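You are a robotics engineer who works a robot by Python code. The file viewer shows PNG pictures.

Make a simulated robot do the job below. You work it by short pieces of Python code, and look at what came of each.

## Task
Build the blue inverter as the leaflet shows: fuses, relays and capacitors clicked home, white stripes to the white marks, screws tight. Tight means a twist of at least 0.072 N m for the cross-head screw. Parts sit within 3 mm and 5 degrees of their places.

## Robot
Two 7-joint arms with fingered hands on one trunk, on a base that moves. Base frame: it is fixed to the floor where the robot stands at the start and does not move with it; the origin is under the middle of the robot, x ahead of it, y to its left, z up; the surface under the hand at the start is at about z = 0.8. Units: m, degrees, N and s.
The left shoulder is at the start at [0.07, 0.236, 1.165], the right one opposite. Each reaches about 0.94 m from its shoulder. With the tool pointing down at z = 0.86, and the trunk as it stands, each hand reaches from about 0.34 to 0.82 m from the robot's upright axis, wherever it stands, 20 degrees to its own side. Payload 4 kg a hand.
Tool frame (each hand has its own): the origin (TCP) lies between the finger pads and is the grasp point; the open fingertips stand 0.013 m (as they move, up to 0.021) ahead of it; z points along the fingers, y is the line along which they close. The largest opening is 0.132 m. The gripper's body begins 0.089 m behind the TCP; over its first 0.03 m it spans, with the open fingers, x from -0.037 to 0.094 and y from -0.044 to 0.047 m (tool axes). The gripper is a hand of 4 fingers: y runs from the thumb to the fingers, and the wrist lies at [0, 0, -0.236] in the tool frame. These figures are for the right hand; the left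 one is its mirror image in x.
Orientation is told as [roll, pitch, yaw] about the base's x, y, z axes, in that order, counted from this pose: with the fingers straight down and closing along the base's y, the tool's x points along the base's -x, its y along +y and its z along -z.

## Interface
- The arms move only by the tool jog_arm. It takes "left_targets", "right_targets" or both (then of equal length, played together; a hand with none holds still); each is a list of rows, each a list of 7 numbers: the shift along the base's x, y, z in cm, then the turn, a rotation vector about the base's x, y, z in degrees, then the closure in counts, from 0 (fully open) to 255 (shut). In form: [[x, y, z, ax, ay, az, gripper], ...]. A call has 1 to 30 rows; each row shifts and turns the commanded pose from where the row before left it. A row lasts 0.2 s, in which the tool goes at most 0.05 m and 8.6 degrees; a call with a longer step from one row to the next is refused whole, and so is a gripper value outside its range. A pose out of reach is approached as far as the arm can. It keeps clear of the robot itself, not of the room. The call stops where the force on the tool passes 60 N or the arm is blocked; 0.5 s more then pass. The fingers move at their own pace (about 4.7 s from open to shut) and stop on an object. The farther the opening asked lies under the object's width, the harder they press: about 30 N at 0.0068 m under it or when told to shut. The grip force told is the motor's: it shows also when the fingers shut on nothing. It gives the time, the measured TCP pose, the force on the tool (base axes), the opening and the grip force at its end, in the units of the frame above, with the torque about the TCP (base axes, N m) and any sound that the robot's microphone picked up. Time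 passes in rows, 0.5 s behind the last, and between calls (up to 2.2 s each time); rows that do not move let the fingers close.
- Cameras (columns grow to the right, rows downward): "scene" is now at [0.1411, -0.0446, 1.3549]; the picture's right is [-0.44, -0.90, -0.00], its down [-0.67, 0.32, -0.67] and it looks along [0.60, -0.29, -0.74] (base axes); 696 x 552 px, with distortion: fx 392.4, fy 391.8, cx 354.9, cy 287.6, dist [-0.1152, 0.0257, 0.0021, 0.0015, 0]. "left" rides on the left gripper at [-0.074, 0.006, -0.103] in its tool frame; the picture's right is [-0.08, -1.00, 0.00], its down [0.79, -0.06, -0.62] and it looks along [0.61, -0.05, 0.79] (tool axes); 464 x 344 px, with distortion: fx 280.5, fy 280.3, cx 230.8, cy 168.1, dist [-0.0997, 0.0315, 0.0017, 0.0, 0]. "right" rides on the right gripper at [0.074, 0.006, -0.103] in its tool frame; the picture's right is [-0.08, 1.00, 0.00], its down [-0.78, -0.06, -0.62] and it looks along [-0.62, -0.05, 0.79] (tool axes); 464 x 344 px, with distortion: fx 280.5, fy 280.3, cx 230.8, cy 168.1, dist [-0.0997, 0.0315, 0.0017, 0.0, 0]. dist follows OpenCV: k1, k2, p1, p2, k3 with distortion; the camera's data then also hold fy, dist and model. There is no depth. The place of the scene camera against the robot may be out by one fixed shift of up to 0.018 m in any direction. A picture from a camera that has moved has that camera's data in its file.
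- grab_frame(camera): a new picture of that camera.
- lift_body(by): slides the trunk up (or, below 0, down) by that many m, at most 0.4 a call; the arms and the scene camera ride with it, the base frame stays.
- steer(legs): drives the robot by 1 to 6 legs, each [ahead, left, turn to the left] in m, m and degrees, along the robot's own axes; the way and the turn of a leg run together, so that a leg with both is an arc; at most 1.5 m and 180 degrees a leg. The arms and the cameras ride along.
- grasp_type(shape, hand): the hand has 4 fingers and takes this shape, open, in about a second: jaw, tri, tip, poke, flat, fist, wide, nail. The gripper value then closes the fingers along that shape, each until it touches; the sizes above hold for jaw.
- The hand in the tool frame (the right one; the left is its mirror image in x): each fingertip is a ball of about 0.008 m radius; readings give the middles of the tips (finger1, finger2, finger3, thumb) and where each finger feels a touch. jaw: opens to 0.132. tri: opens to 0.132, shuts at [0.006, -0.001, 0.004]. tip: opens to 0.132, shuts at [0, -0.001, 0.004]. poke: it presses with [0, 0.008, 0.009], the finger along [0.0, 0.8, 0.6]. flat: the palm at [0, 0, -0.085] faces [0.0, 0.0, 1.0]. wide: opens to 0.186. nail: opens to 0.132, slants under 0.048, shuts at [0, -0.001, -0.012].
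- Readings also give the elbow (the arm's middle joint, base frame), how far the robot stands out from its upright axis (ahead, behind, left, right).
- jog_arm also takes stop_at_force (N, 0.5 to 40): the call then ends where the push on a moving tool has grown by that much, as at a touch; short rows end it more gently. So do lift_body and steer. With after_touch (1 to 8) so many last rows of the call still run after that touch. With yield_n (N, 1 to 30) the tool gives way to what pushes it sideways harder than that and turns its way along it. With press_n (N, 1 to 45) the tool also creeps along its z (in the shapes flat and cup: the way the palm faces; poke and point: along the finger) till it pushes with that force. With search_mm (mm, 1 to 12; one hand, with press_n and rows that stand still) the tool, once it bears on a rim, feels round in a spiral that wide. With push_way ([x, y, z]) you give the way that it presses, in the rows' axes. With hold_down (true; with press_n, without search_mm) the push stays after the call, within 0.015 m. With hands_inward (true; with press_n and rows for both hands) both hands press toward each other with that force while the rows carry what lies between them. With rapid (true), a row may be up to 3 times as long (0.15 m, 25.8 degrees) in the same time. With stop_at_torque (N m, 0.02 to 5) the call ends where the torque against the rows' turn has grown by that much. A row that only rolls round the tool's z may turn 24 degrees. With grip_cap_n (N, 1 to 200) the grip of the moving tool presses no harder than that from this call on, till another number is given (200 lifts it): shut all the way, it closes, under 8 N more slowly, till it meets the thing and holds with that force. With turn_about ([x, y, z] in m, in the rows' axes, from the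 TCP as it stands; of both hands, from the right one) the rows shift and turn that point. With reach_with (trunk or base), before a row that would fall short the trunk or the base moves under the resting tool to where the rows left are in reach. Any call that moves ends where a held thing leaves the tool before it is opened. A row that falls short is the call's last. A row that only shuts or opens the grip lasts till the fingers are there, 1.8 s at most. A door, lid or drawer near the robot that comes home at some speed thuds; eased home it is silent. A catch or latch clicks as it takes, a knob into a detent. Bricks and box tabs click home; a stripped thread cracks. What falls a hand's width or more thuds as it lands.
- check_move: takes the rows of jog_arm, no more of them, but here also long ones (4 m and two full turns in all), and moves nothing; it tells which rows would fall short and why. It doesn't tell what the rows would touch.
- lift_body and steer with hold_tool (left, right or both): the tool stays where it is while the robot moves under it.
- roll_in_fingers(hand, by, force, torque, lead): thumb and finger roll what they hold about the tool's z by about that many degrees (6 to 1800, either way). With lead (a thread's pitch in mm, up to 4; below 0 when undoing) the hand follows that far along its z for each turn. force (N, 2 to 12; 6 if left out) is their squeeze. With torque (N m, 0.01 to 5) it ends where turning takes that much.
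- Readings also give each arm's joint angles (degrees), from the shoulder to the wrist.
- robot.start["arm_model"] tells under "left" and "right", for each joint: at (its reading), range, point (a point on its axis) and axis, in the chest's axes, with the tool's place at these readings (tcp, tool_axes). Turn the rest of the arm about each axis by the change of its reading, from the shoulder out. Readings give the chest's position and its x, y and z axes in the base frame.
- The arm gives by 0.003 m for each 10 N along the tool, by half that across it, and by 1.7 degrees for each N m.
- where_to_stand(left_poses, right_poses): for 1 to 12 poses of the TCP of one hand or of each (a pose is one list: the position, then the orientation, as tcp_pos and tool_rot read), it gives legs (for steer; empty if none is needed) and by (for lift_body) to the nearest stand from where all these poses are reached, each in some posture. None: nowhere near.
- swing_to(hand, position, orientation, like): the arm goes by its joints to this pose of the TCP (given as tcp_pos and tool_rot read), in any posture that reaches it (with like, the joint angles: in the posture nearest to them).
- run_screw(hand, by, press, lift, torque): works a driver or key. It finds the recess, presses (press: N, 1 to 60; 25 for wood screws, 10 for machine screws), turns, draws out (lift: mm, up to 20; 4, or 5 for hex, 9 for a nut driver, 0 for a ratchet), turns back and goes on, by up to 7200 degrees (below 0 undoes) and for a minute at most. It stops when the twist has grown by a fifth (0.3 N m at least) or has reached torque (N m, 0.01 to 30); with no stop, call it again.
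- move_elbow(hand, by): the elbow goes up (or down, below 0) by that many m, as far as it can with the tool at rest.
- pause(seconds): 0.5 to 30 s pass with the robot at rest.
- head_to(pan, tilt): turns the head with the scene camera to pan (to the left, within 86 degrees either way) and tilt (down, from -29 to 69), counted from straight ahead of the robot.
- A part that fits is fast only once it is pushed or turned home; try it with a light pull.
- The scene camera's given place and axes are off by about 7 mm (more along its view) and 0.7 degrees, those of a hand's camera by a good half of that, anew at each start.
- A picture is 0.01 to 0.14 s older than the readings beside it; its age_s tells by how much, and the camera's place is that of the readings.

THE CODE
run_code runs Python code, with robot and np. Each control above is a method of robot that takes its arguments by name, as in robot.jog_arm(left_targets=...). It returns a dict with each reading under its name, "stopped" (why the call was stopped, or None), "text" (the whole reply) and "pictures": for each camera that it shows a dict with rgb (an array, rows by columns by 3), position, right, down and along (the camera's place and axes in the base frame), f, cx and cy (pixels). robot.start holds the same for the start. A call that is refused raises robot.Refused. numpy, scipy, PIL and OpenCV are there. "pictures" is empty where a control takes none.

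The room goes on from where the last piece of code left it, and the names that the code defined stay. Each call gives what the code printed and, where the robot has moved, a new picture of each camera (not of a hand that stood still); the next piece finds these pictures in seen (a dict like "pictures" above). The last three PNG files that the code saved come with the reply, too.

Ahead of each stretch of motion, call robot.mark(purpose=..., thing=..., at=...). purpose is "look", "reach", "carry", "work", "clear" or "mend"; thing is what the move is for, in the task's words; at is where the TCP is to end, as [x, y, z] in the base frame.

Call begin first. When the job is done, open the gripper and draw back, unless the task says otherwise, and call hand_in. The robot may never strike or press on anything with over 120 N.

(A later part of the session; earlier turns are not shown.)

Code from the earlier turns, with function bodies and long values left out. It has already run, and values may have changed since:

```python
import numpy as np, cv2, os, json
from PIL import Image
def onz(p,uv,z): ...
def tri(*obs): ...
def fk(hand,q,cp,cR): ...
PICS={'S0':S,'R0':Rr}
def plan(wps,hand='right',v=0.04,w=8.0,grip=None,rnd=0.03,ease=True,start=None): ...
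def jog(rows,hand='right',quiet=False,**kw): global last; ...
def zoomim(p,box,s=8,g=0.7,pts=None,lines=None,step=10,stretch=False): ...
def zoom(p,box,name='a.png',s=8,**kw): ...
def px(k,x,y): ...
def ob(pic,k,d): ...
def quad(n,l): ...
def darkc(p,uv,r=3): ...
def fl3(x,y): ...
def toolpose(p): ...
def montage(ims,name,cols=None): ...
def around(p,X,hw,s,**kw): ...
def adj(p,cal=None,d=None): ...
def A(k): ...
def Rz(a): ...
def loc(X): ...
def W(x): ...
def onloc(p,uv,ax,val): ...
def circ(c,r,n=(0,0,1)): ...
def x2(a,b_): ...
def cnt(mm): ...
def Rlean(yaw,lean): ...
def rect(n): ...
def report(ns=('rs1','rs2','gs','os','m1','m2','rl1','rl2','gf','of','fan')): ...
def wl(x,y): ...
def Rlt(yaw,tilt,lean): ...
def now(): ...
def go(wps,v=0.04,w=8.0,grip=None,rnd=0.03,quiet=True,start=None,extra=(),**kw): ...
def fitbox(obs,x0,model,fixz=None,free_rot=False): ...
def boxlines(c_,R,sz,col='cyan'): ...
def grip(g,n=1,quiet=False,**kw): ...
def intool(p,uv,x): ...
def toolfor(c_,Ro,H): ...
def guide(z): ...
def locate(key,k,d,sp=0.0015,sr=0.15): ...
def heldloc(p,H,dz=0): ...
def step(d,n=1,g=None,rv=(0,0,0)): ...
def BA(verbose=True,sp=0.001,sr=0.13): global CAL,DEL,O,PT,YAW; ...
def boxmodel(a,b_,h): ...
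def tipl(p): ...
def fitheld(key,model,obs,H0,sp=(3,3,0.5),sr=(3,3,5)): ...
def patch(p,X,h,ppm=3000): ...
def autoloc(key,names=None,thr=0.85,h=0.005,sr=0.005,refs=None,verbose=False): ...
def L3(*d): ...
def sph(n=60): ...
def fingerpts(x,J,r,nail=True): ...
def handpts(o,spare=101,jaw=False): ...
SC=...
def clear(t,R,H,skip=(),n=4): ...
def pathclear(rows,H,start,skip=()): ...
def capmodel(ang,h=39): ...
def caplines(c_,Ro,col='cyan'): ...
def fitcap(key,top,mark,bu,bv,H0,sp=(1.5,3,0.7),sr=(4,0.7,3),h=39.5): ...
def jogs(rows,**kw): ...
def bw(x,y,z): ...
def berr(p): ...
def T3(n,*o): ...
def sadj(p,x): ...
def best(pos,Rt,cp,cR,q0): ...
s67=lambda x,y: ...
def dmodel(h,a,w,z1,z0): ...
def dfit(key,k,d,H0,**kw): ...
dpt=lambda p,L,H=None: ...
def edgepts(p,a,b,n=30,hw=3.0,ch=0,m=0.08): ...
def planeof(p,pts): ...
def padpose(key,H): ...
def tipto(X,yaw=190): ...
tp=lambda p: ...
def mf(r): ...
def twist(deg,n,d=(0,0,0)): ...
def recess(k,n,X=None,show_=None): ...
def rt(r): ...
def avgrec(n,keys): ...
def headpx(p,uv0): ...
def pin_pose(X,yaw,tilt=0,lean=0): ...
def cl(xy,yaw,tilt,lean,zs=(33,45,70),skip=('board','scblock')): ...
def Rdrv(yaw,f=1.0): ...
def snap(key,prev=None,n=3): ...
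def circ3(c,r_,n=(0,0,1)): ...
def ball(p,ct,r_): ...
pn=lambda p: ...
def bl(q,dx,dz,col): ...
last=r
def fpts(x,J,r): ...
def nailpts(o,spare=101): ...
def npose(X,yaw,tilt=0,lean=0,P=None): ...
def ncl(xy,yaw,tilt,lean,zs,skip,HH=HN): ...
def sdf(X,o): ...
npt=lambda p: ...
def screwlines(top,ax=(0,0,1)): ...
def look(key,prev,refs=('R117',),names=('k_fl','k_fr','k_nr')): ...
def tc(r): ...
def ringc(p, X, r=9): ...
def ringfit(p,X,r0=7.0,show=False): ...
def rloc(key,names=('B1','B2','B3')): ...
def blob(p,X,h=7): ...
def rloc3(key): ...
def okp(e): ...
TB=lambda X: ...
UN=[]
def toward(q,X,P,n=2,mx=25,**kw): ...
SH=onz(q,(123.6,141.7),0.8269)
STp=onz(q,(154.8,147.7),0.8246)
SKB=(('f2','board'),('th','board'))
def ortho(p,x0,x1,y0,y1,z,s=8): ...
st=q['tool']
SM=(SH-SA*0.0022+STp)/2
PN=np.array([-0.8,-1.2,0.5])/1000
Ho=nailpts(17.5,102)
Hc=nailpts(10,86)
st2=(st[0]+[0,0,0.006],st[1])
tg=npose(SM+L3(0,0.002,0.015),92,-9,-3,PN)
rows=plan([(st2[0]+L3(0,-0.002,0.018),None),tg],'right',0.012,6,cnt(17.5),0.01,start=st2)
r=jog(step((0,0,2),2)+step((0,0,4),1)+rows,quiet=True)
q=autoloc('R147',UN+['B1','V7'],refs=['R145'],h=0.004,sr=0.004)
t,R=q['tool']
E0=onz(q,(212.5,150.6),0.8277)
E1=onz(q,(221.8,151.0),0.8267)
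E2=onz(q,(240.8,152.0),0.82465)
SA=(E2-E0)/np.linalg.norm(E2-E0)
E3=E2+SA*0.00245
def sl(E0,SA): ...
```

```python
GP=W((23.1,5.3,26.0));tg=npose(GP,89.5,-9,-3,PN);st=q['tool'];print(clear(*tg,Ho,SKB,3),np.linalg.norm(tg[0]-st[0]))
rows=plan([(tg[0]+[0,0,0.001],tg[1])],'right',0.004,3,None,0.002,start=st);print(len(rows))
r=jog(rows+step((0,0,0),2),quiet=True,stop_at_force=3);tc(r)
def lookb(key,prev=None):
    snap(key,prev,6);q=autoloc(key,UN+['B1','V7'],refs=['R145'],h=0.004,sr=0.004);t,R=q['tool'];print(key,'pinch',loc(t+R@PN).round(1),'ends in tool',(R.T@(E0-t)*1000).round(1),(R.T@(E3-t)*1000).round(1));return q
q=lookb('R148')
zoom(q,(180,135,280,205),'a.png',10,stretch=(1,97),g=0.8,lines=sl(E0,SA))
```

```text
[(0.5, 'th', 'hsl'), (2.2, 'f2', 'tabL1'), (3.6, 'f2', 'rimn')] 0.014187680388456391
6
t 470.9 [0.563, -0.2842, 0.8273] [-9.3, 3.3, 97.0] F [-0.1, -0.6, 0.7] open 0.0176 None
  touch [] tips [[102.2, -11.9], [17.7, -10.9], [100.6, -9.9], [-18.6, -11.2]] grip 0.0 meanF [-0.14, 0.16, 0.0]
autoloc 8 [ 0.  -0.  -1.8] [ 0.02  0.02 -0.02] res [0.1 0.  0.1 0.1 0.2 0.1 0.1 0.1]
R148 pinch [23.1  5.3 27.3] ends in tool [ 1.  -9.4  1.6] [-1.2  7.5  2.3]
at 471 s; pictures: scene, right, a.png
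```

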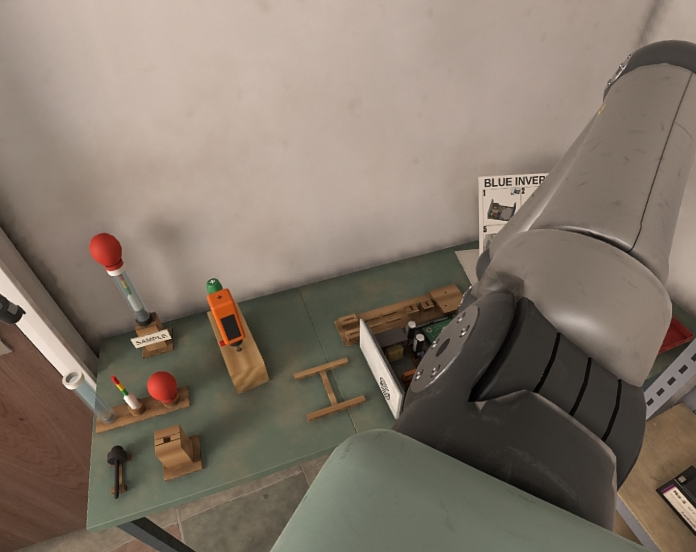

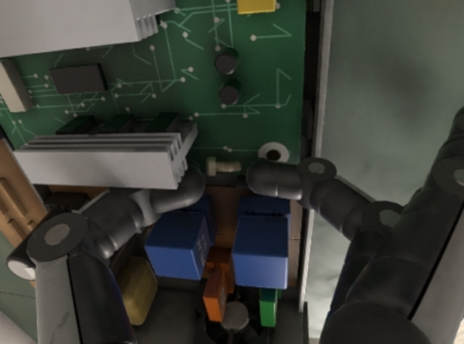

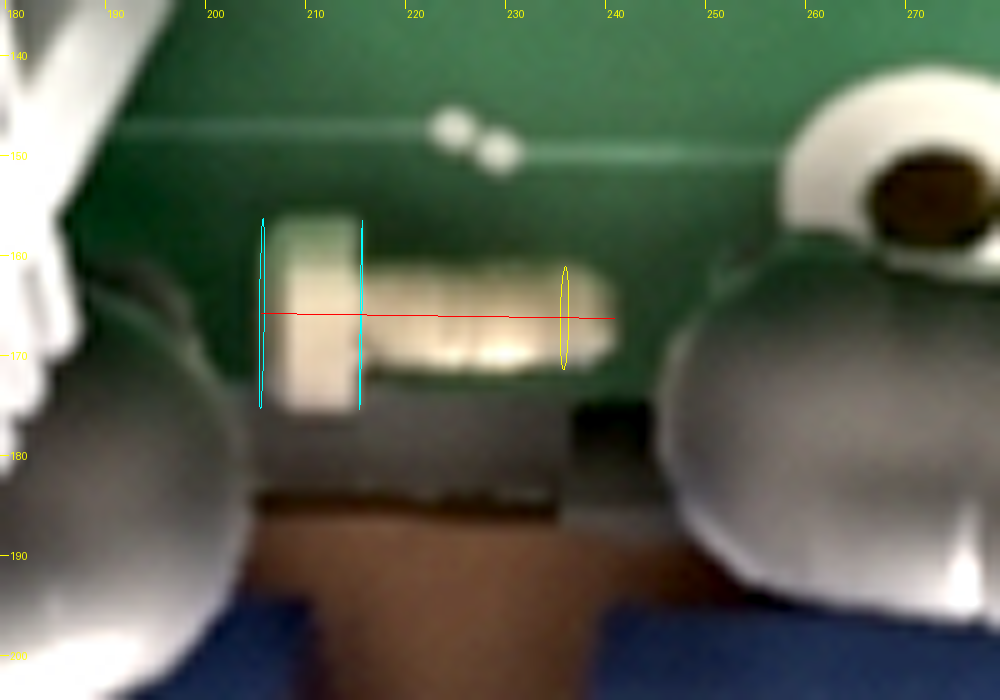

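```python
r=jog(step(L3(0,-0.3,-2.1),2)+step((0,0,0),2),quiet=True,stop_at_force=3);tc(r)
q=lookb('R149','R148');t,R=q['tool'];e=R.T@(E3-t)*1000
if abs(e[0]+0.8)<1.0 and -1.2<e[2]<1.0:
    r=grip(255,2,quiet=True,grip_cap_n=3);tc(r)
    q=lookb('R150','R149')
zoom(q,(180,135,280,205),'a.png',10,stretch=(1,97),g=0.8,lines=sl(E0,SA))
```

```text
t 471.9 [0.5623, -0.2848, 0.8257] [-9.3, 3.3, 97.0] F [-0.3, -0.6, -0.2] open 0.0177 None
  touch [] tips [[102.2, -11.9], [16.8, -11.1], [100.6, -9.9], [-18.6, -11.2]] grip 0.0 meanF [0.24, 0.21, 0.03]
autoloc 8 [-1.7  0.  -1.1] [0.01 0.02 0.01] res [0.1 0.  0.1 0.  0.1 0.1 0.1 0.1]
R149 pinch [22.8  5.3 25.1] ends in tool [  1.1 -10.   -0.6] [-1.2  6.8  0.1]
t 473.2 [0.5623, -0.2848, 0.8259] [-9.3, 3.3, 97.0] F [0.7, 0.2, 0.2] open 0.0093 None
  touch [None, [1.3, 7.1, -2.9], None, [0.0, -8.7, -6.7]] tips [[91.4, -5.5], [12.2, -9.5], [95.2, -7.0], [-15.3, -12.0]] grip 2.8 meanF [0.02, 0.01, 0.55]
autoloc 8 [-1.7 -0.  -1.1] [0.01 0.02 0.01] res [0.2 0.1 0.2 0.1 0.2 0.1 0.2 0.1]
R150 pinch [22.8  5.3 25.4] ends in tool [ 1.1 -9.9 -0.3] [-1.1  6.9  0.4]
at 473 s; pictures: scene, right, a.png
```

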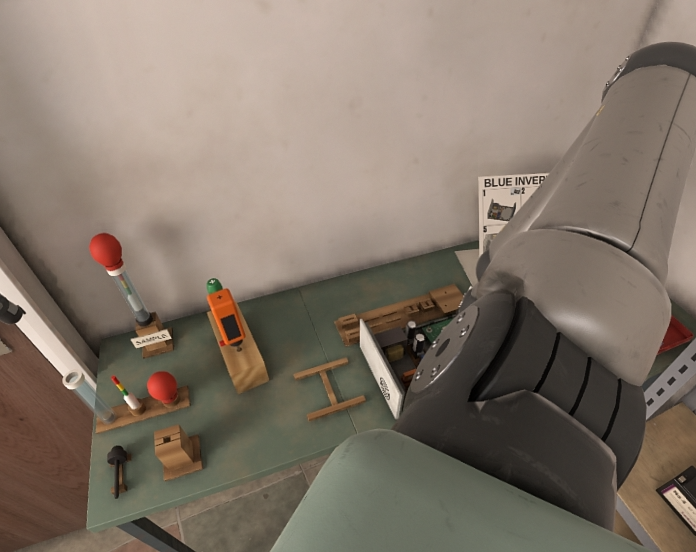

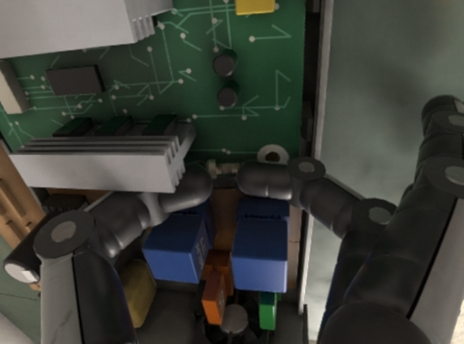

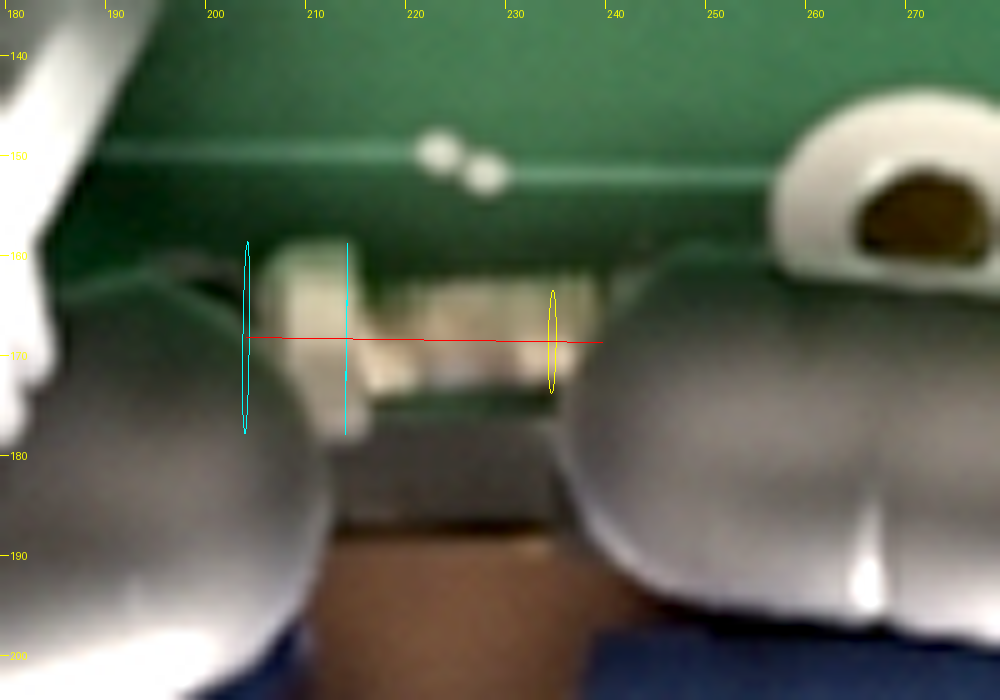

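```python
r=jog(step(L3(-1,0.3,3.2),3)+step((0,0,0),6),quiet=True);tc(r)
q=lookb('R151','R150')
zoom(q,(180,135,280,205),'a.png',10,stretch=(1,97),g=0.8,lines=sl(E0,SA))
```

```text
t 475.2 [0.5625, -0.2848, 0.8295] [-9.3, 3.3, 97.0] F [0.0, 0.0, 0.3] open 0.0094 None
  touch [None, [-0.3, 7.3, -2.9], None, [-2.0, -8.7, -5.3]] tips [[90.7, -2.9], [12.2, -9.5], [90.4, -2.9], [-14.7, -13.7]] grip 2.7 meanF [0.17, 0.03, 0.19]
autoloc 9 [-0.5  0.4 -0.8] [-0.   -0.01  0.02] res [0.  0.1 0.1 0.  0.1 0.1 0.  0.2 0.1]
R151 pinch [22.4  5.3 28. ] ends in tool [ 0.9 -9.9  2.4] [-1.3  6.9  3.1]
at 475 s; pictures: scene, a.png
```

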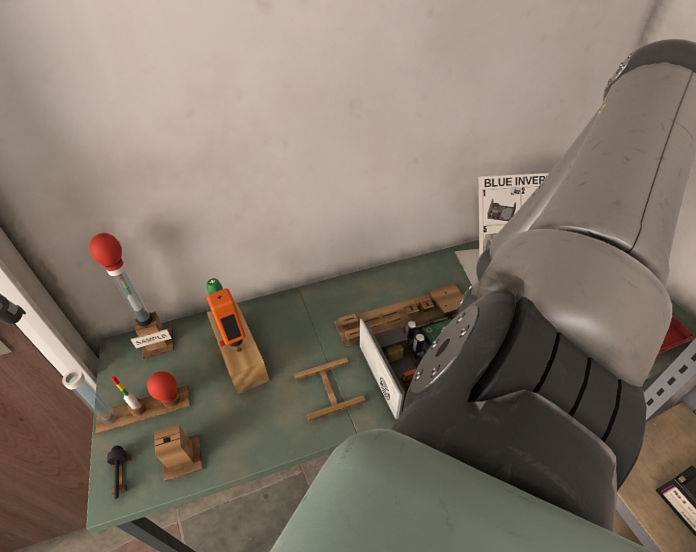

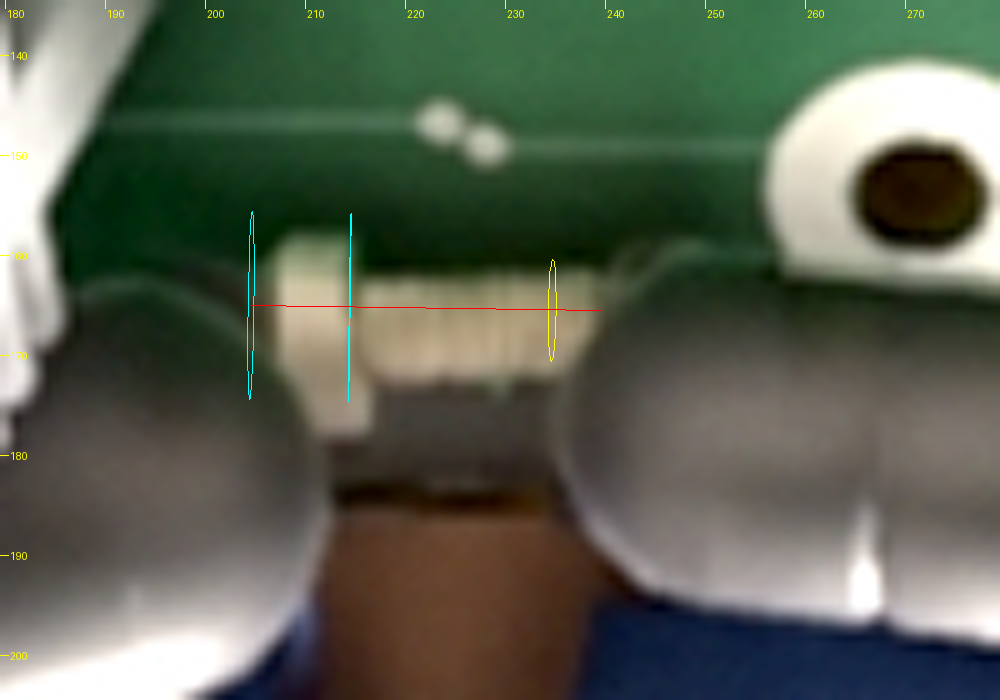

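```python
st=q['tool'];Hc=nailpts(10,86)
SL=W((219.0,-40.1,14.2))
wps=[npose(W((20,8,50)),91,-6,-3,PN),npose(W((30,6,86)),85,0,0,PN),npose(W((205,-15,88)),10,0,0,PN),npose(W((216,-38,70)),-75,-3,0,PN),npose(W((214.5,-40,52)),-90,-5,0,PN),npose(W((214.5,-40,31)),-90,-5,0,PN)]
rows=plan(wps,'right',0.025,8,None,0.015,start=st);pc=pathclear(rows,Hc,st);print(len(rows),pc,pathclear(rows,Hc,st,('hsl','board','tabL1','tabN1','rimn')))
print(clear(*npose(W((214.5,-40,18)),-90,-5,0,PN),Hc))
```

```text
28 [(2.2, 'th', 'hsl', 0), (11.1, 'th', 'hsl', 1), (12.5, 'f3', 'trafo', 9), (13.0, 'f3', 'trafo', 8)] [(12.5, 'f3', 'trafo', 9), (13.0, 'f3', 'trafo', 8), (13.9, 'f1', 'capA', 11), (15.1, 'f2', 'caph', 27)]
[(2.1, 'f2', 'caph'), (3.1, 'f1', 'table'), (3.1, 'f3', 'table'), (6.1, 'th', 'caph')]
at 475 s; pictures: none, as the robot has not moved
```

```python
robot.mark(purpose='mend',thing='stand the dropped cross-head screw upright in the rack slot',at=[float(x) for x in npose(W((214.5,-40,18)),-90,-5,0,PN)[0]])
r=jog(rows,quiet=True);tc(r)
q=snap('R152',None,6);t,R=q['tool'];print(loc(t+R@PN))
box=W(np.array([(211,-37.3,14.2),(227,-37.3,14.2),(227,-42.9,14.2),(211,-42.9,14.2),(211,-37.3,14.2)]))
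zoom(q,(180,110,280,195),'a.png',10,lines=[box]);zoom(q,(0,0,464,344),'b.png',2,pts=[PT[k] for k in ('B2','B3','k_nl','k_fl','kh1','kh2')])
```

```text
t 481.2 [0.7615, -0.3004, 0.831] [-5.2, 0.3, -82.0] F [0.6, -0.3, -1.2] open 0.0082 None
  touch [None, [-0.8, 7.2, -2.7], None, [-1.9, -8.7, -4.0]] tips [[90.7, -2.9], [12.2, -9.5], [90.4, -2.9], [-14.7, -13.7]] grip 3.0 meanF None
[216.5392 -40.3654  31.2616]
at 481 s; pictures: scene, right, a.png, b.png
```

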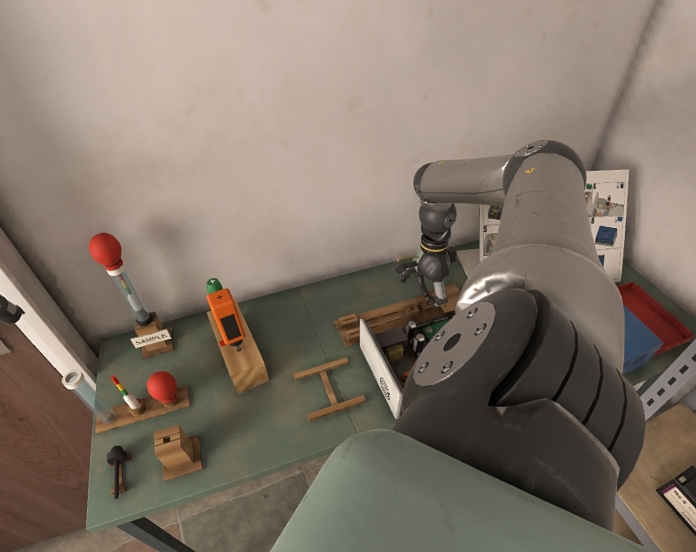

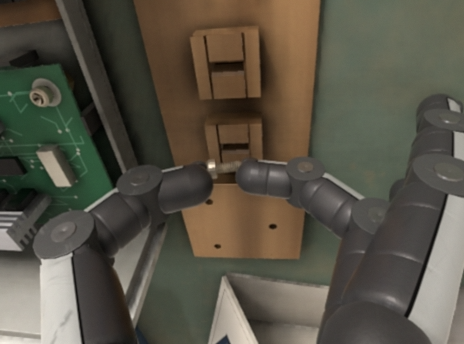

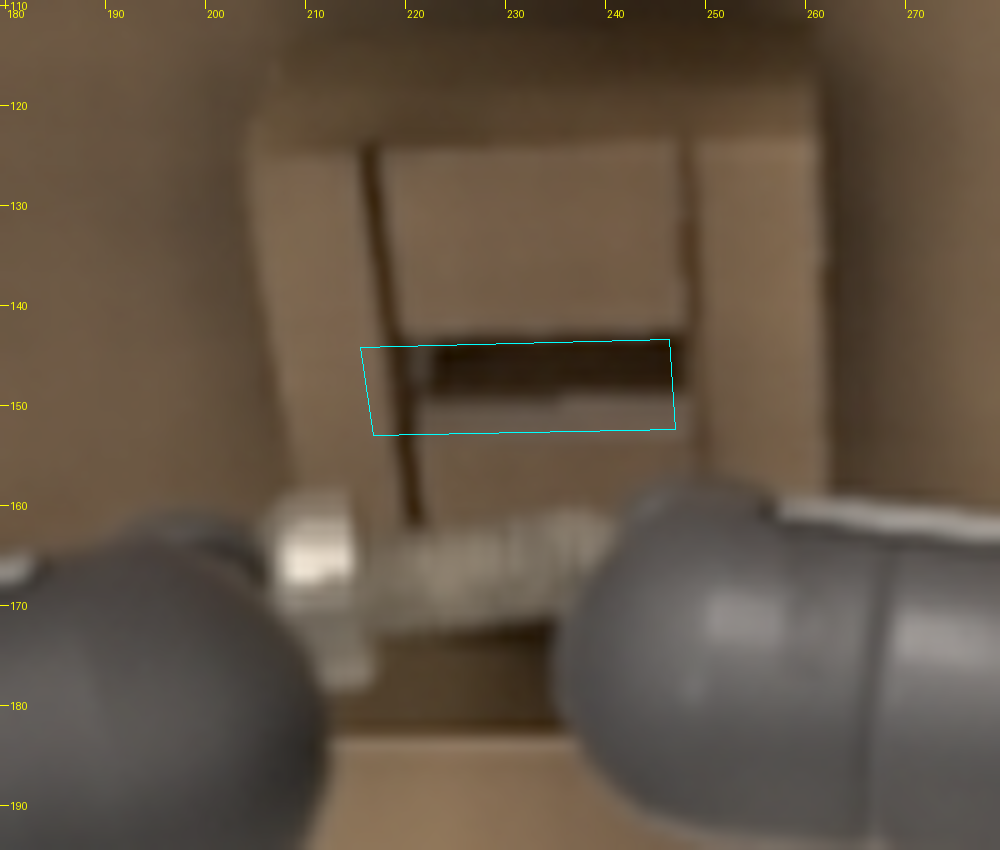

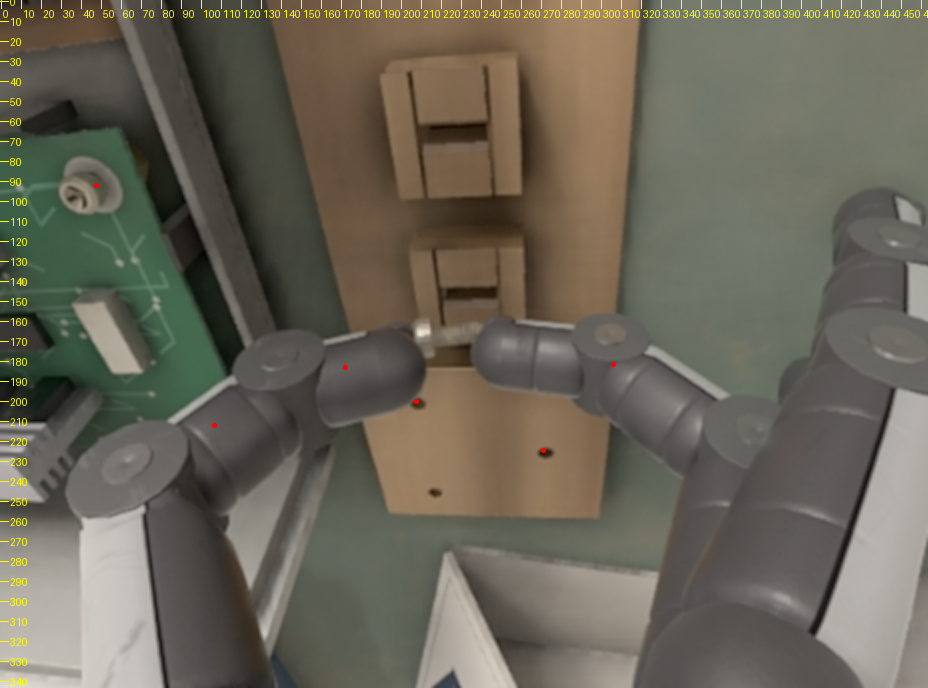

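```python
ob('R152',None,{n:blob(q,PT[n],6) for n in ('kh1','kh2')});q=rloc('R152',('B2',));t,R=q['tool'];print(loc(t+R@PN))
def ost(p,*a,**k):
    im=np.array(ortho(p,*a,**k)).astype('f');m=im.sum(2)>10;lo,hi=np.percentile(im[m][:,0],(1,97));return Image.fromarray(np.clip((im-lo*.8)/(hi-lo*.8)*230,0,255).astype('uint8'))
montage([ost(A(k),200,240,-60,-20,14.2,10) for k in ('R152','R115','R117','R124','R113','R108')],'a.png',3)
montage([ost(A(k),200,240,-20,20,14.2,10) for k in ('R152','R125','R130')],'b.png',3)
```

```text
ring [135.81   0.03  22.22] r 7.09 41 rms 0.37
locate [ 0.3 -0.6 -0.7] [-0.04  0.07 -0.12] res [-0.1 -0.5  1.   1.7 -1.  -1.1]
[216.7536 -41.0009  30.6068]
at 481 s; pictures: a.png, b.png
```

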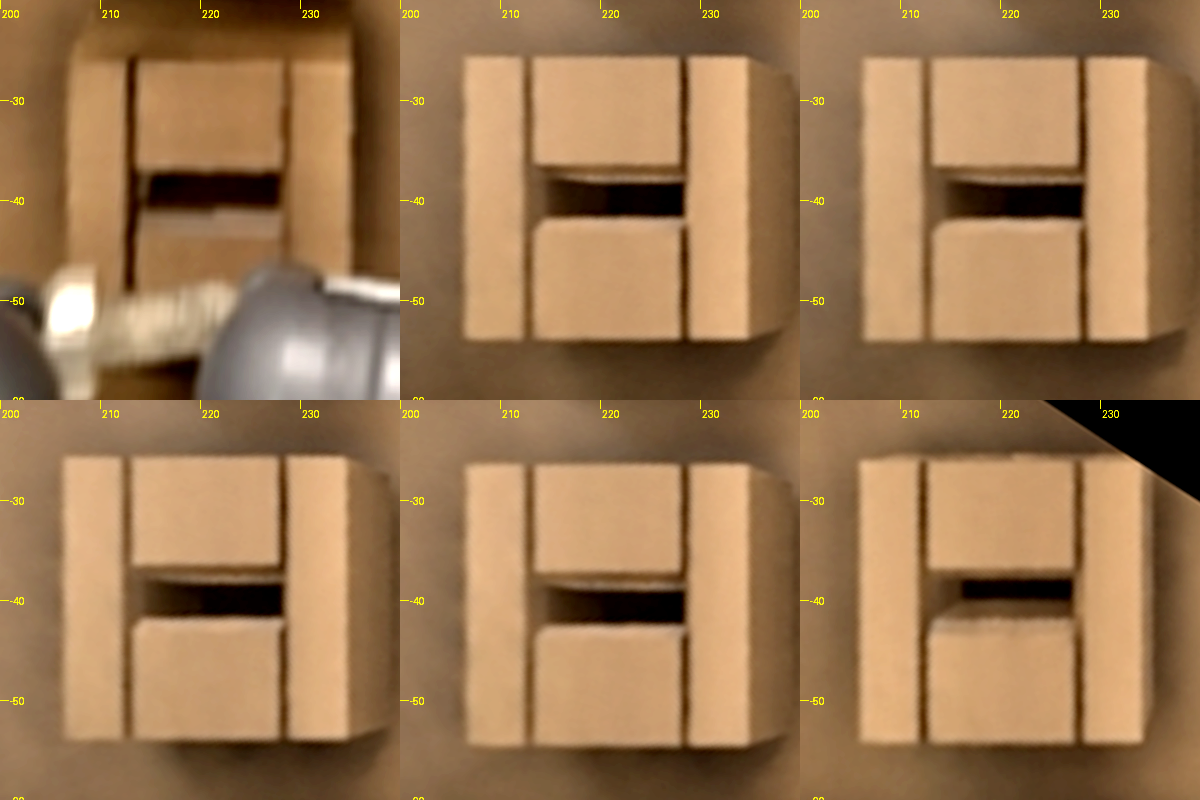

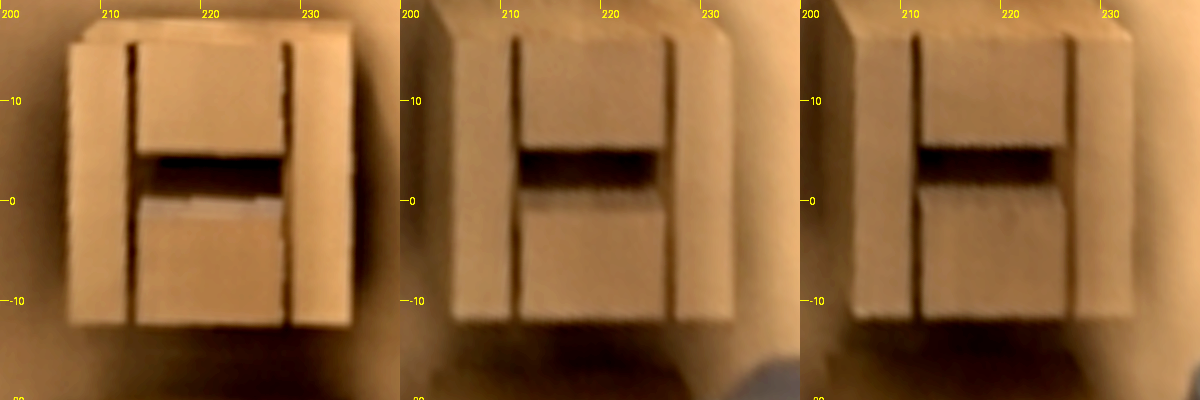

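```python
montage([ost(A(k),175,265,20,190,14.2,4.5) for k in ('R55','R57','R49')],'a.png',3)
print(SC['wall'],SC['leaf'],SC['leafbase'])
print([j['range'] for j in robot.start['arm_model']['right']['joints']] if 'joints' in robot.start['arm_model']['right'] else robot.start['arm_model']['right'])
montage([ost(A(k),135,175,-50,25,22.2,7) for k in ('R152','R125','R136','R130')],'b.png',4)
```

```text
((412, -700, -50), (500, 700, 900)) {'p': array([ 196. , -185. ,   -2.5]), 'R': array([[-0.223 ,  0.4875, -0.8444],
       [-0.975 , -0.1115,  0.1931],
       [ 0.    ,  0.866 ,  0.5002]]), 'b': ((-1, 0, -4), (430, 320, 4))} {'p': array([ 196. , -185. ,   -2.5]), 'R': array([[-0.223,  0.975,  0.   ],
       [-0.975, -0.223,  0.   ],
       [ 0.   ,  0.   ,  1.   ]]), 'b': ((-1, 0, -2), (430, 150, 2))}
{'at': [-9.47, 137.61, 18.67, 108.45, -75.41, 45.08, 36.87], 'range': [[-66.0, 170.0], [-23.0, 147.0], [-147.0, 147.0], [2.0, 144.0], [-84.0, 84.0], [-115.0, 115.0], [-172.0, 172.0]], 'point': [[0.0666, -0.1603, 0.0007], [0.0666, -0.2336, 0.0009], [0.079, -0.3037, 0.0769], [0.1385, -0.4599, 0.2563], [0.3988, -0.3551, 0.2297], [0.4324, -0.3997, 0.1746], [0.4327, -0.3998, 0.1196]], 'axis': [[0.0, -1.0, 0.0016], [-0.9869, 0.0003, 0.1616], [0.1193, -0.673, 0.73], [-0.2127, 0.7008, 0.6809], [0.42, -0.5636, 0.7113], [0.8002, 0.5997, 0.0027], [0.0049, -0.0021, -1.0]], 'slides': [False, False, False, False, False, False, False], 'tcp': [0.4336, -0.4002, -0.0618], 'tool_axes': [[-1.0, 0.0004, -0.0049], [0.0004, 1.0, -0.0021], [0.0049, -0.0021, -1.0]]}
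at 481 s; pictures: a.png, b.png
```

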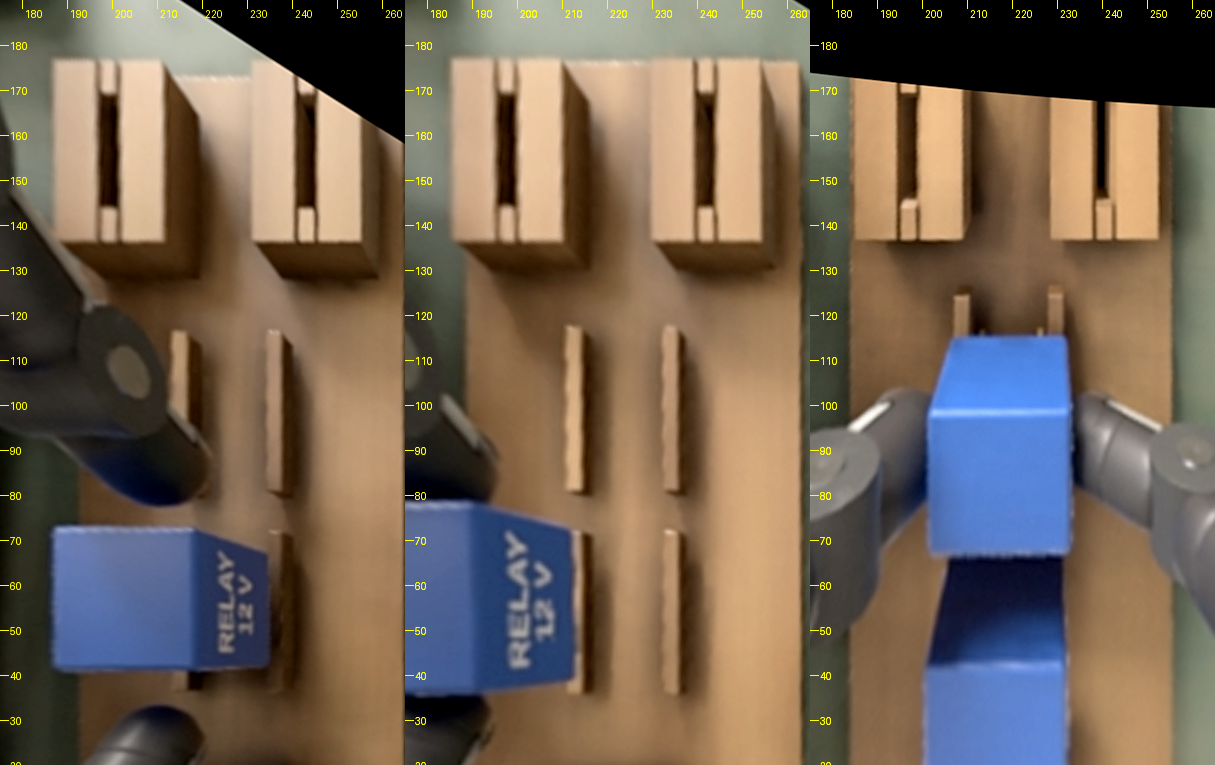

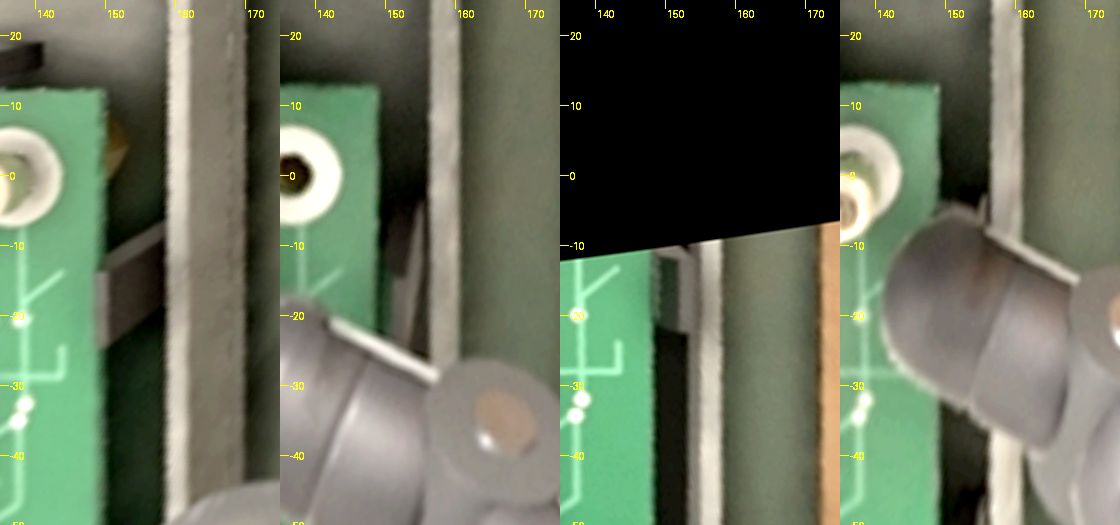

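```python
SC['hold']=((229,137,0),(254,177,14.2));SC['hold0']=((185,137,0),(210,177,14.2));SC['rails']=((208,36,0),(236,125,10))
cp=np.array(last['chest position']);cR=np.array(last['chest axes']).T;q0=np.array(last['right_joint angles'])
def chain(poses,q0):
    out=[]
    for P_,R_ in poses:
        q0,e=best(P_,R_,cp,cR,q0);out.append((q0.round(0),round(e,1),[loc(x).round(0) for x in fk('right',q0,cp,cR)[2][3:6:2]]))
    return out
HG=W((241,150,18.8))
for o in chain([npose(HG,0,-5,0,PN)]+[npose(HG,-90,3,l,PN) for l in (-20,-35,-45,-55)],q0): print(o)
Ho=nailpts(12,101);Hc=nailpts(3,84)
for l in (-40,-45,-50,-55):
    print(l,[(tl,clear(*npose(HG,-90,tl,l,PN),Hc,(),3)) for tl in (0,4)])
for l in (15,20,25,30,35):
    res=sorted([(min(clear(*npose(W((0,0,z)),ps,0,l,PN),H,SKB,1)[0] for H in (Ho,Hc) for z in (32,38)),ps) for ps in range(-20,200,5)],reverse=True)[:4];print(l,res)
for o in chain([npose(W((0,0,32)),ps,0,l,PN) for ps,l in ((0,0),(50,10),(50,20),(50,30))],q0): print(o)
```

```text
(array([  85.,   75., -119.,   78.,  -61.,    2.,   45.]), np.float64(0.0), [array([ 39.,  46., 480.]), array([240., 172., 255.])])
(array([ 56.,  87., -92.,  78., -40.,  21., 125.]), np.float64(0.0), [array([ -7., -15., 477.]), array([231.,  70., 241.])])
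(array([  6.,  86., -47.,  70., -28.,  39., 123.]), np.float64(0.0), [array([-17., -23., 460.]), array([232.,  15., 213.])])
(array([ -2.,  81., -37.,  61., -28.,  50., 118.]), np.float64(0.0), [array([-24., -21., 428.]), array([233., -17., 187.])])
(array([  5.,  76., -46.,  50., -22.,  64., 119.]), np.float64(0.0), [array([-22.,  -9., 398.]), array([235., -44., 155.])])
-40 [(0, [(-3.5, 'f3', 'table'), (2.7, 'f2', 'hold'), (2.7, 'th', 'hold0')]), (4, [(0.5, 'th', 'hold0'), (2.2, 'th', 'hold'), (2.5, 'f3', 'table')])]
-45 [(0, [(-4.7, 'f3', 'table'), (1.8, 'th', 'hold0'), (2.3, 'f2', 'hold')]), (4, [(-0.5, 'th', 'hold0'), (1.3, 'f3', 'table'), (1.7, 'th', 'hold')])]
-50 [(0, [(-5.6, 'f3', 'table'), (0.8, 'th', 'hold0'), (2.0, 'f2', 'hold')]), (4, [(-0.9, 'th', 'hold0'), (0.4, 'f3', 'table'), (1.3, 'th', 'hold')])]
-55 [(0, [(-6.6, 'f3', 'table'), (-0.1, 'th', 'hold0'), (1.4, 'th', 'hold')]), (4, [(-1.6, 'th', 'hold0'), (-0.4, 'f3', 'table'), (0.8, 'th', 'hold')])]
15 [((5.0, 'f2', 'tabN1'), 130), ((4.4, 'th', 'relB'), 135), ((1.7, 'th', 'relA'), 140), ((1.6, 'cam', 'rpanel'), 125)]
20 [((2.5, 'th', 'relA'), 140), ((1.5, 'th', 'bcaps'), 25), ((1.4, 'cam', 'rpanel_in'), 135), ((0.3, 'th', 'bcaps'), 30)]
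25 [((1.4, 'th', 'bcaps'), 25), ((0.5, 'th', 'bcaps'), 30), ((0.2, 'th', 'bcaps'), 35), ((-0.0, 'f1', 'rimn'), 145)]
30 [((1.3, 'th', 'bcaps'), 25), ((0.2, 'th', 'bcaps'), 30), ((-0.4, 'th', 'bcaps'), 35), ((-0.8, 'f1', 'rimn'), 145)]
35 [((1.2, 'th', 'bcaps'), 25), ((-0.1, 'th', 'bcaps'), 30), ((-0.2, 'f3', 'gfuse'), 20), ((-0.6, 'th', 'bcaps'), 35)]
(array([  38.,  115., -101.,  118.,  -28.,   -5.,   38.]), np.float64(0.0), [array([-109.,  -77.,  595.]), array([ -1.,   1., 269.])])
(array([-11., 115., -84., 117.,  16.,  -1.,  -8.]), np.float64(0.0), [array([-28.,  -9., 622.]), array([-28., -31., 265.])])
(array([-20., 111., -88., 114.,  38.,   1., -10.]), np.float64(0.0), [array([-17., -10., 595.]), array([-54., -62., 254.])])
(array([  -2.,  106., -108.,  109.,   48.,    6.,  -14.]), np.float64(0.0), [array([-44., -43., 571.]), array([-78., -91., 237.])])
at 481 s; pictures: none, as the robot has not moved
```

```python
b1,e1=tri((A('R145'),(210.4,72.0)),(A('R146'),(163.3,66.7)),(A('R147'),(238.7,83.6)))
b2,e2=tri((A('R145'),(216.6,47.2)),(A('R146'),(168.8,30.7)),(A('R147'),(238.0,54.7)))
print(loc(b1),e1,loc(b2),e2)
SC.pop('bcaps');SC['bc1']=(tuple(loc(b1)[:2]),4.3,loc(b1)[2]+0.5);SC['bc2']=(tuple(loc(b2)[:2]),4.3,loc(b1)[2]+0.5)
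for l in (-35,-30,-25,15,20,25,30):
    res=sorted([(min(clear(*npose(W((0,0,z)),ps,0,l,PN),H,SKB,1)[0] for H in (Ho,Hc) for z in (32,38)),ps) for ps in range(10,170,5)],reverse=True)[:4];print(l,res)
print([ (k,loc(A(k)['position']).round(0)) for k in ('R55','R56','R57','R49','R47','R50','R54','R25','R26')])
montage([ost(A(k),222,262,130,182,14.2,7) for k in ('R49','R47','R50','R54','R55','R57','R26','R39')],'a.png',4)
```

```text
[ 16.2817 -32.4358  30.1692] [array([-0.1,  0.2]), array([-0. , -0.5]), array([0.1, 0.1])] [ 16.0792 -44.7896  31.3214] [array([ 0.1, -0.2]), array([-0. ,  0.3]), array([-0.1, -0.1])]
-35 [((3.2, 'th', 'hsl'), 95), ((2.2, 'th', 'relB'), 100), ((1.2, 'th', 'relB'), 105), ((0.5, 'th', 'relB'), 110)]
-30 [((5.1, 'th', 'relB'), 100), ((3.7, 'th', 'relB'), 105), ((2.3, 'th', 'hsl'), 95), ((1.0, 'th', 'relB'), 110)]
-25 [((5.6, 'th', 'tabL1'), 105), ((4.4, 'th', 'hsl'), 100), ((3.3, 'th', 'relB'), 110), ((2.0, 'th', 'relB'), 115)]
15 [((5.0, 'f2', 'tabN1'), 130), ((4.6, 'th', 'bc1'), 35), ((4.5, 'f2', 'relA'), 30), ((4.4, 'th', 'relB'), 135)]
20 [((5.1, 'f2', 'relA'), 30), ((4.0, 'th', 'bc1'), 35), ((2.5, 'th', 'relA'), 140), ((2.4, 'th', 'bc1'), 40)]
25 [((4.8, 'th', 'bc1'), 30), ((3.5, 'th', 'bc1'), 35), ((2.7, 'f2', 'relA'), 25), ((1.3, 'th', 'bc1'), 45)]
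30 [((4.5, 'th', 'bc1'), 30), ((3.4, 'f2', 'relA'), 25), ((2.9, 'th', 'bc2'), 35), ((0.2, 'th', 'bc1'), 50)]
[('R55', array([299.,  45., 138.])), ('R56', array([300.,  45., 138.])), ('R57', array([300.,  45., 178.])), ('R49', array([229., 182., 137.])), ('R47', array([229., 179., 166.])), ('R50', array([230., 182., 177.])), ('R54', array([300.,  44., 166.])), ('R25', array([225., 265., 110.])), ('R26', array([231., 271., 151.]))]
at 481 s; pictures: a.png
```

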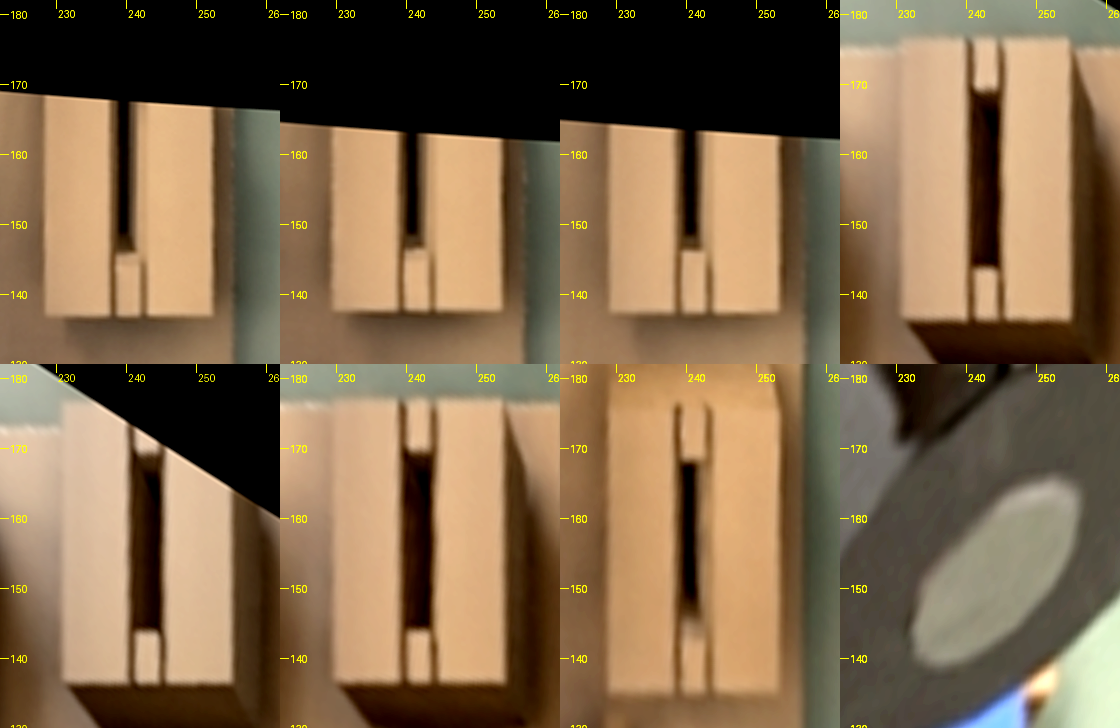

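```python
st=A('R152')['tool'];Hc=nailpts(9,88)
wps=[npose(W((232,40,36)),-55,-3,0,PN),npose(W((241,135,34)),-5,-5,0,PN),npose(W((241,147.2,27)),0,-5,0,PN)]
rows=plan(wps,'right',0.03,8,None,0.012,start=st);pc=pathclear(rows,Hc,st);print(len(rows),pc,clear(*npose(W((241,147.2,18)),0,-5,0,PN),Hc))
if pc[0][0]>6:
    robot.mark(purpose='mend',thing='lay the dropped cross-head screw in the rack groove for a grip by its head',at=[float(x) for x in npose(W((241,147.2,18)),0,-5,0,PN)[0]])
    r=jog(rows,quiet=True);tc(r)
    q=snap('R153',None,6);t,R=q['tool'];print(loc(t+R@PN))
    HB=W(np.array([(229,137,14.2),(253,137,14.2),(253,177,14.2),(229,177,14.2),(229,137,14.2)]))
    zoom(q,(170,105,300,205),'a.png',8,lines=[HB]);zoom(q,(0,0,464,344),'b.png',2)
```

```text
14 [(6.1, 'f1', 'hold', 8), (11.2, 'f2', 'hold', 13), (11.7, 'f1', 'hold', 7), (13.7, 'f2', 'hold', 12)] [(2.2, 'f2', 'hold'), (4.2, 'f1', 'table'), (4.2, 'f3', 'table'), (4.6, 'cam', 'lpanel')]
t 484.3 [0.7565, -0.1097, 0.8284] [-4.6, 0.4, 8.5] F [-1.1, -0.1, 0.2] open 0.0082 None
  touch [None, [-0.7, 5.9, -3.5], None, [-2.2, -9.3, -4.1]] tips [[90.7, -2.9], [12.3, -10.5], [90.4, -2.9], [-15.0, -11.8]] grip 3.0 meanF None
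[239.7982 146.9545  27.8555]
at 484 s; pictures: scene, right, a.png, b.png
```

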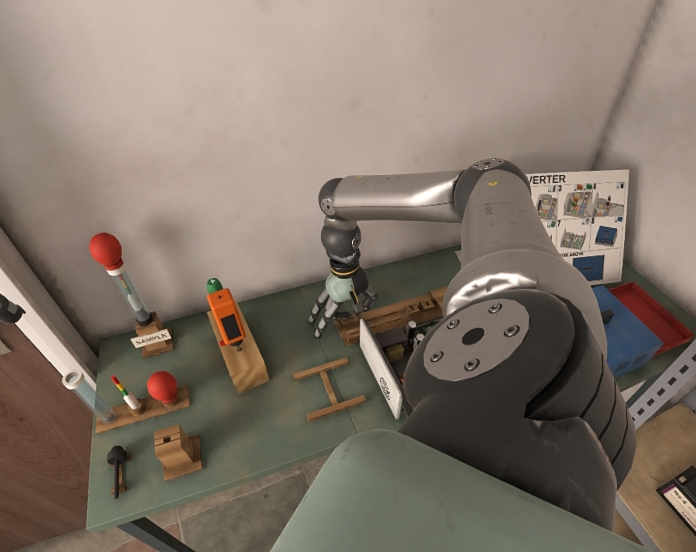

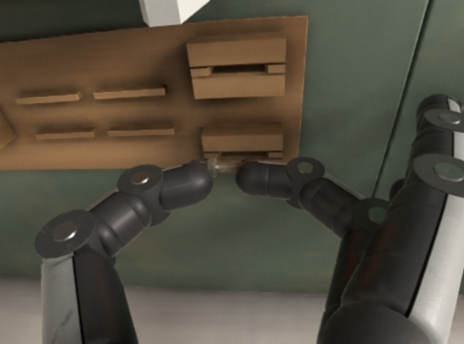

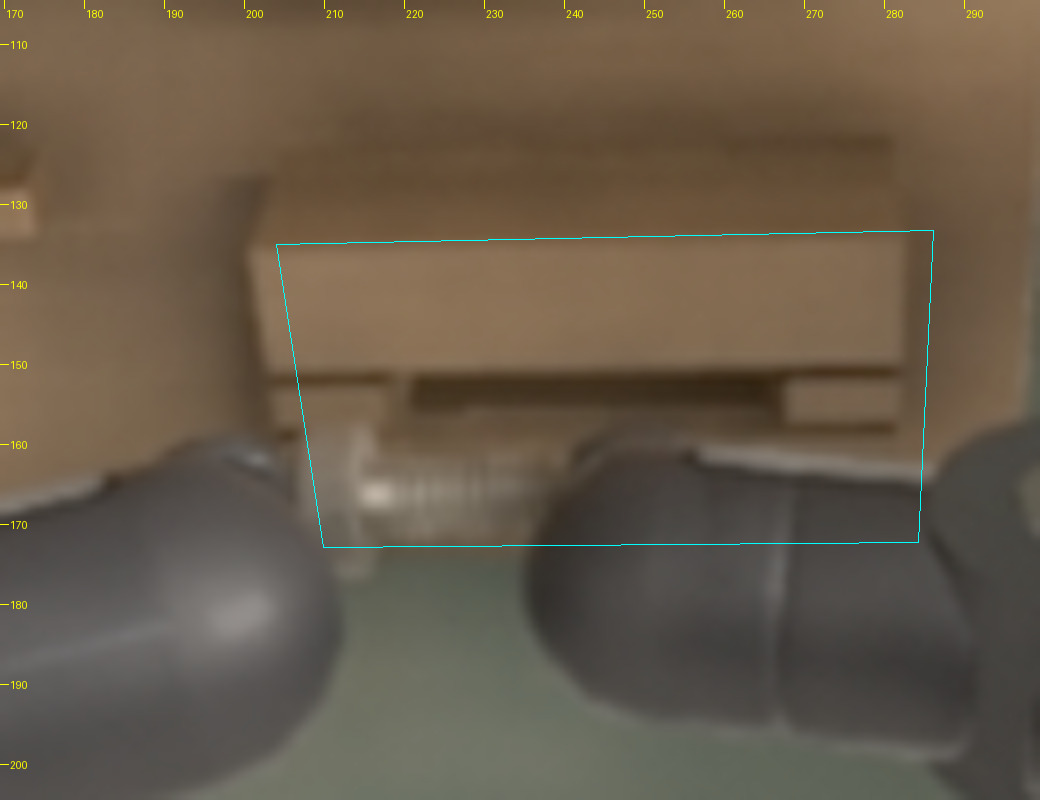

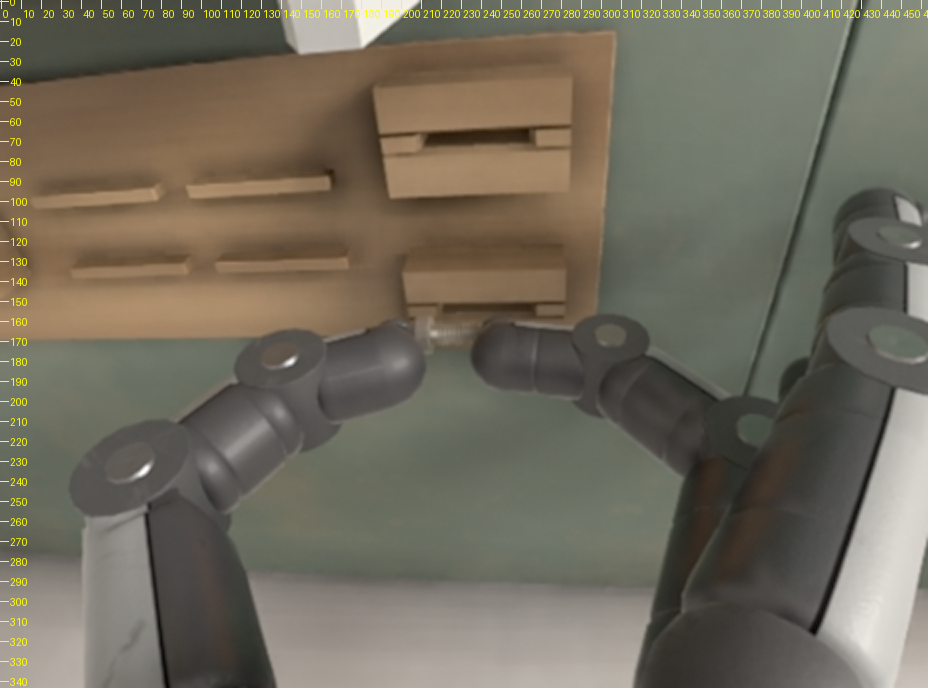

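```python
for n,X in dict(g0nr=(185,137),g0nl=(185,177),g0fl=(209,177),g0fr=(209,137),g1nr=(229,137),g1nl=(229,177),g1fl=(253,177),g1fr=(253,137)).items(): PT[n]=W((*X,14.2))
GN=['g0nr','g0nl','g0fl','g0fr','g1nr','g1nl']
q=locate('R153',None,dict(g0nr=(186.5,42.5),g0nl=(285.8,37.5),g0fl=(284.3,94.7),g0fr=(194.3,98.6),g1nr=(200.5,135.5),g1nl=(283,133.5)))
montage([around(q,PT[n],9,14,pts=[PT[n]],stretch=(1,99),g=1,step=5) for n in GN],'a.png',3)
for x in (-0.002,-0.001,0,0.001): print(intool(PICS['R153'],(215.3,167.2),x),intool(PICS['R153'],(239,165.8),x))
t,R=q['tool'];print(loc(t+R@PN))
```

```text
locate [-0.2  1.6 -0.4] [0.02 0.02 0.04] res [-0.5  0.6  0.2 -0.1 -0.  -0.1  0.3 -0.8  0.2  0.1 -0.1  0.3]
[-2.  -5.2  4. ] [-2.   6.3  3.9]
[-1.  -5.1  2.7] [-1.   6.4  2.6]
[-0.  -4.9  1.4] [-0.   6.4  1.3]
[ 1.  -4.7  0.1] [ 1.   6.4 -0. ]
[239.8048 148.5632  27.4636]
at 484 s; pictures: a.png
```

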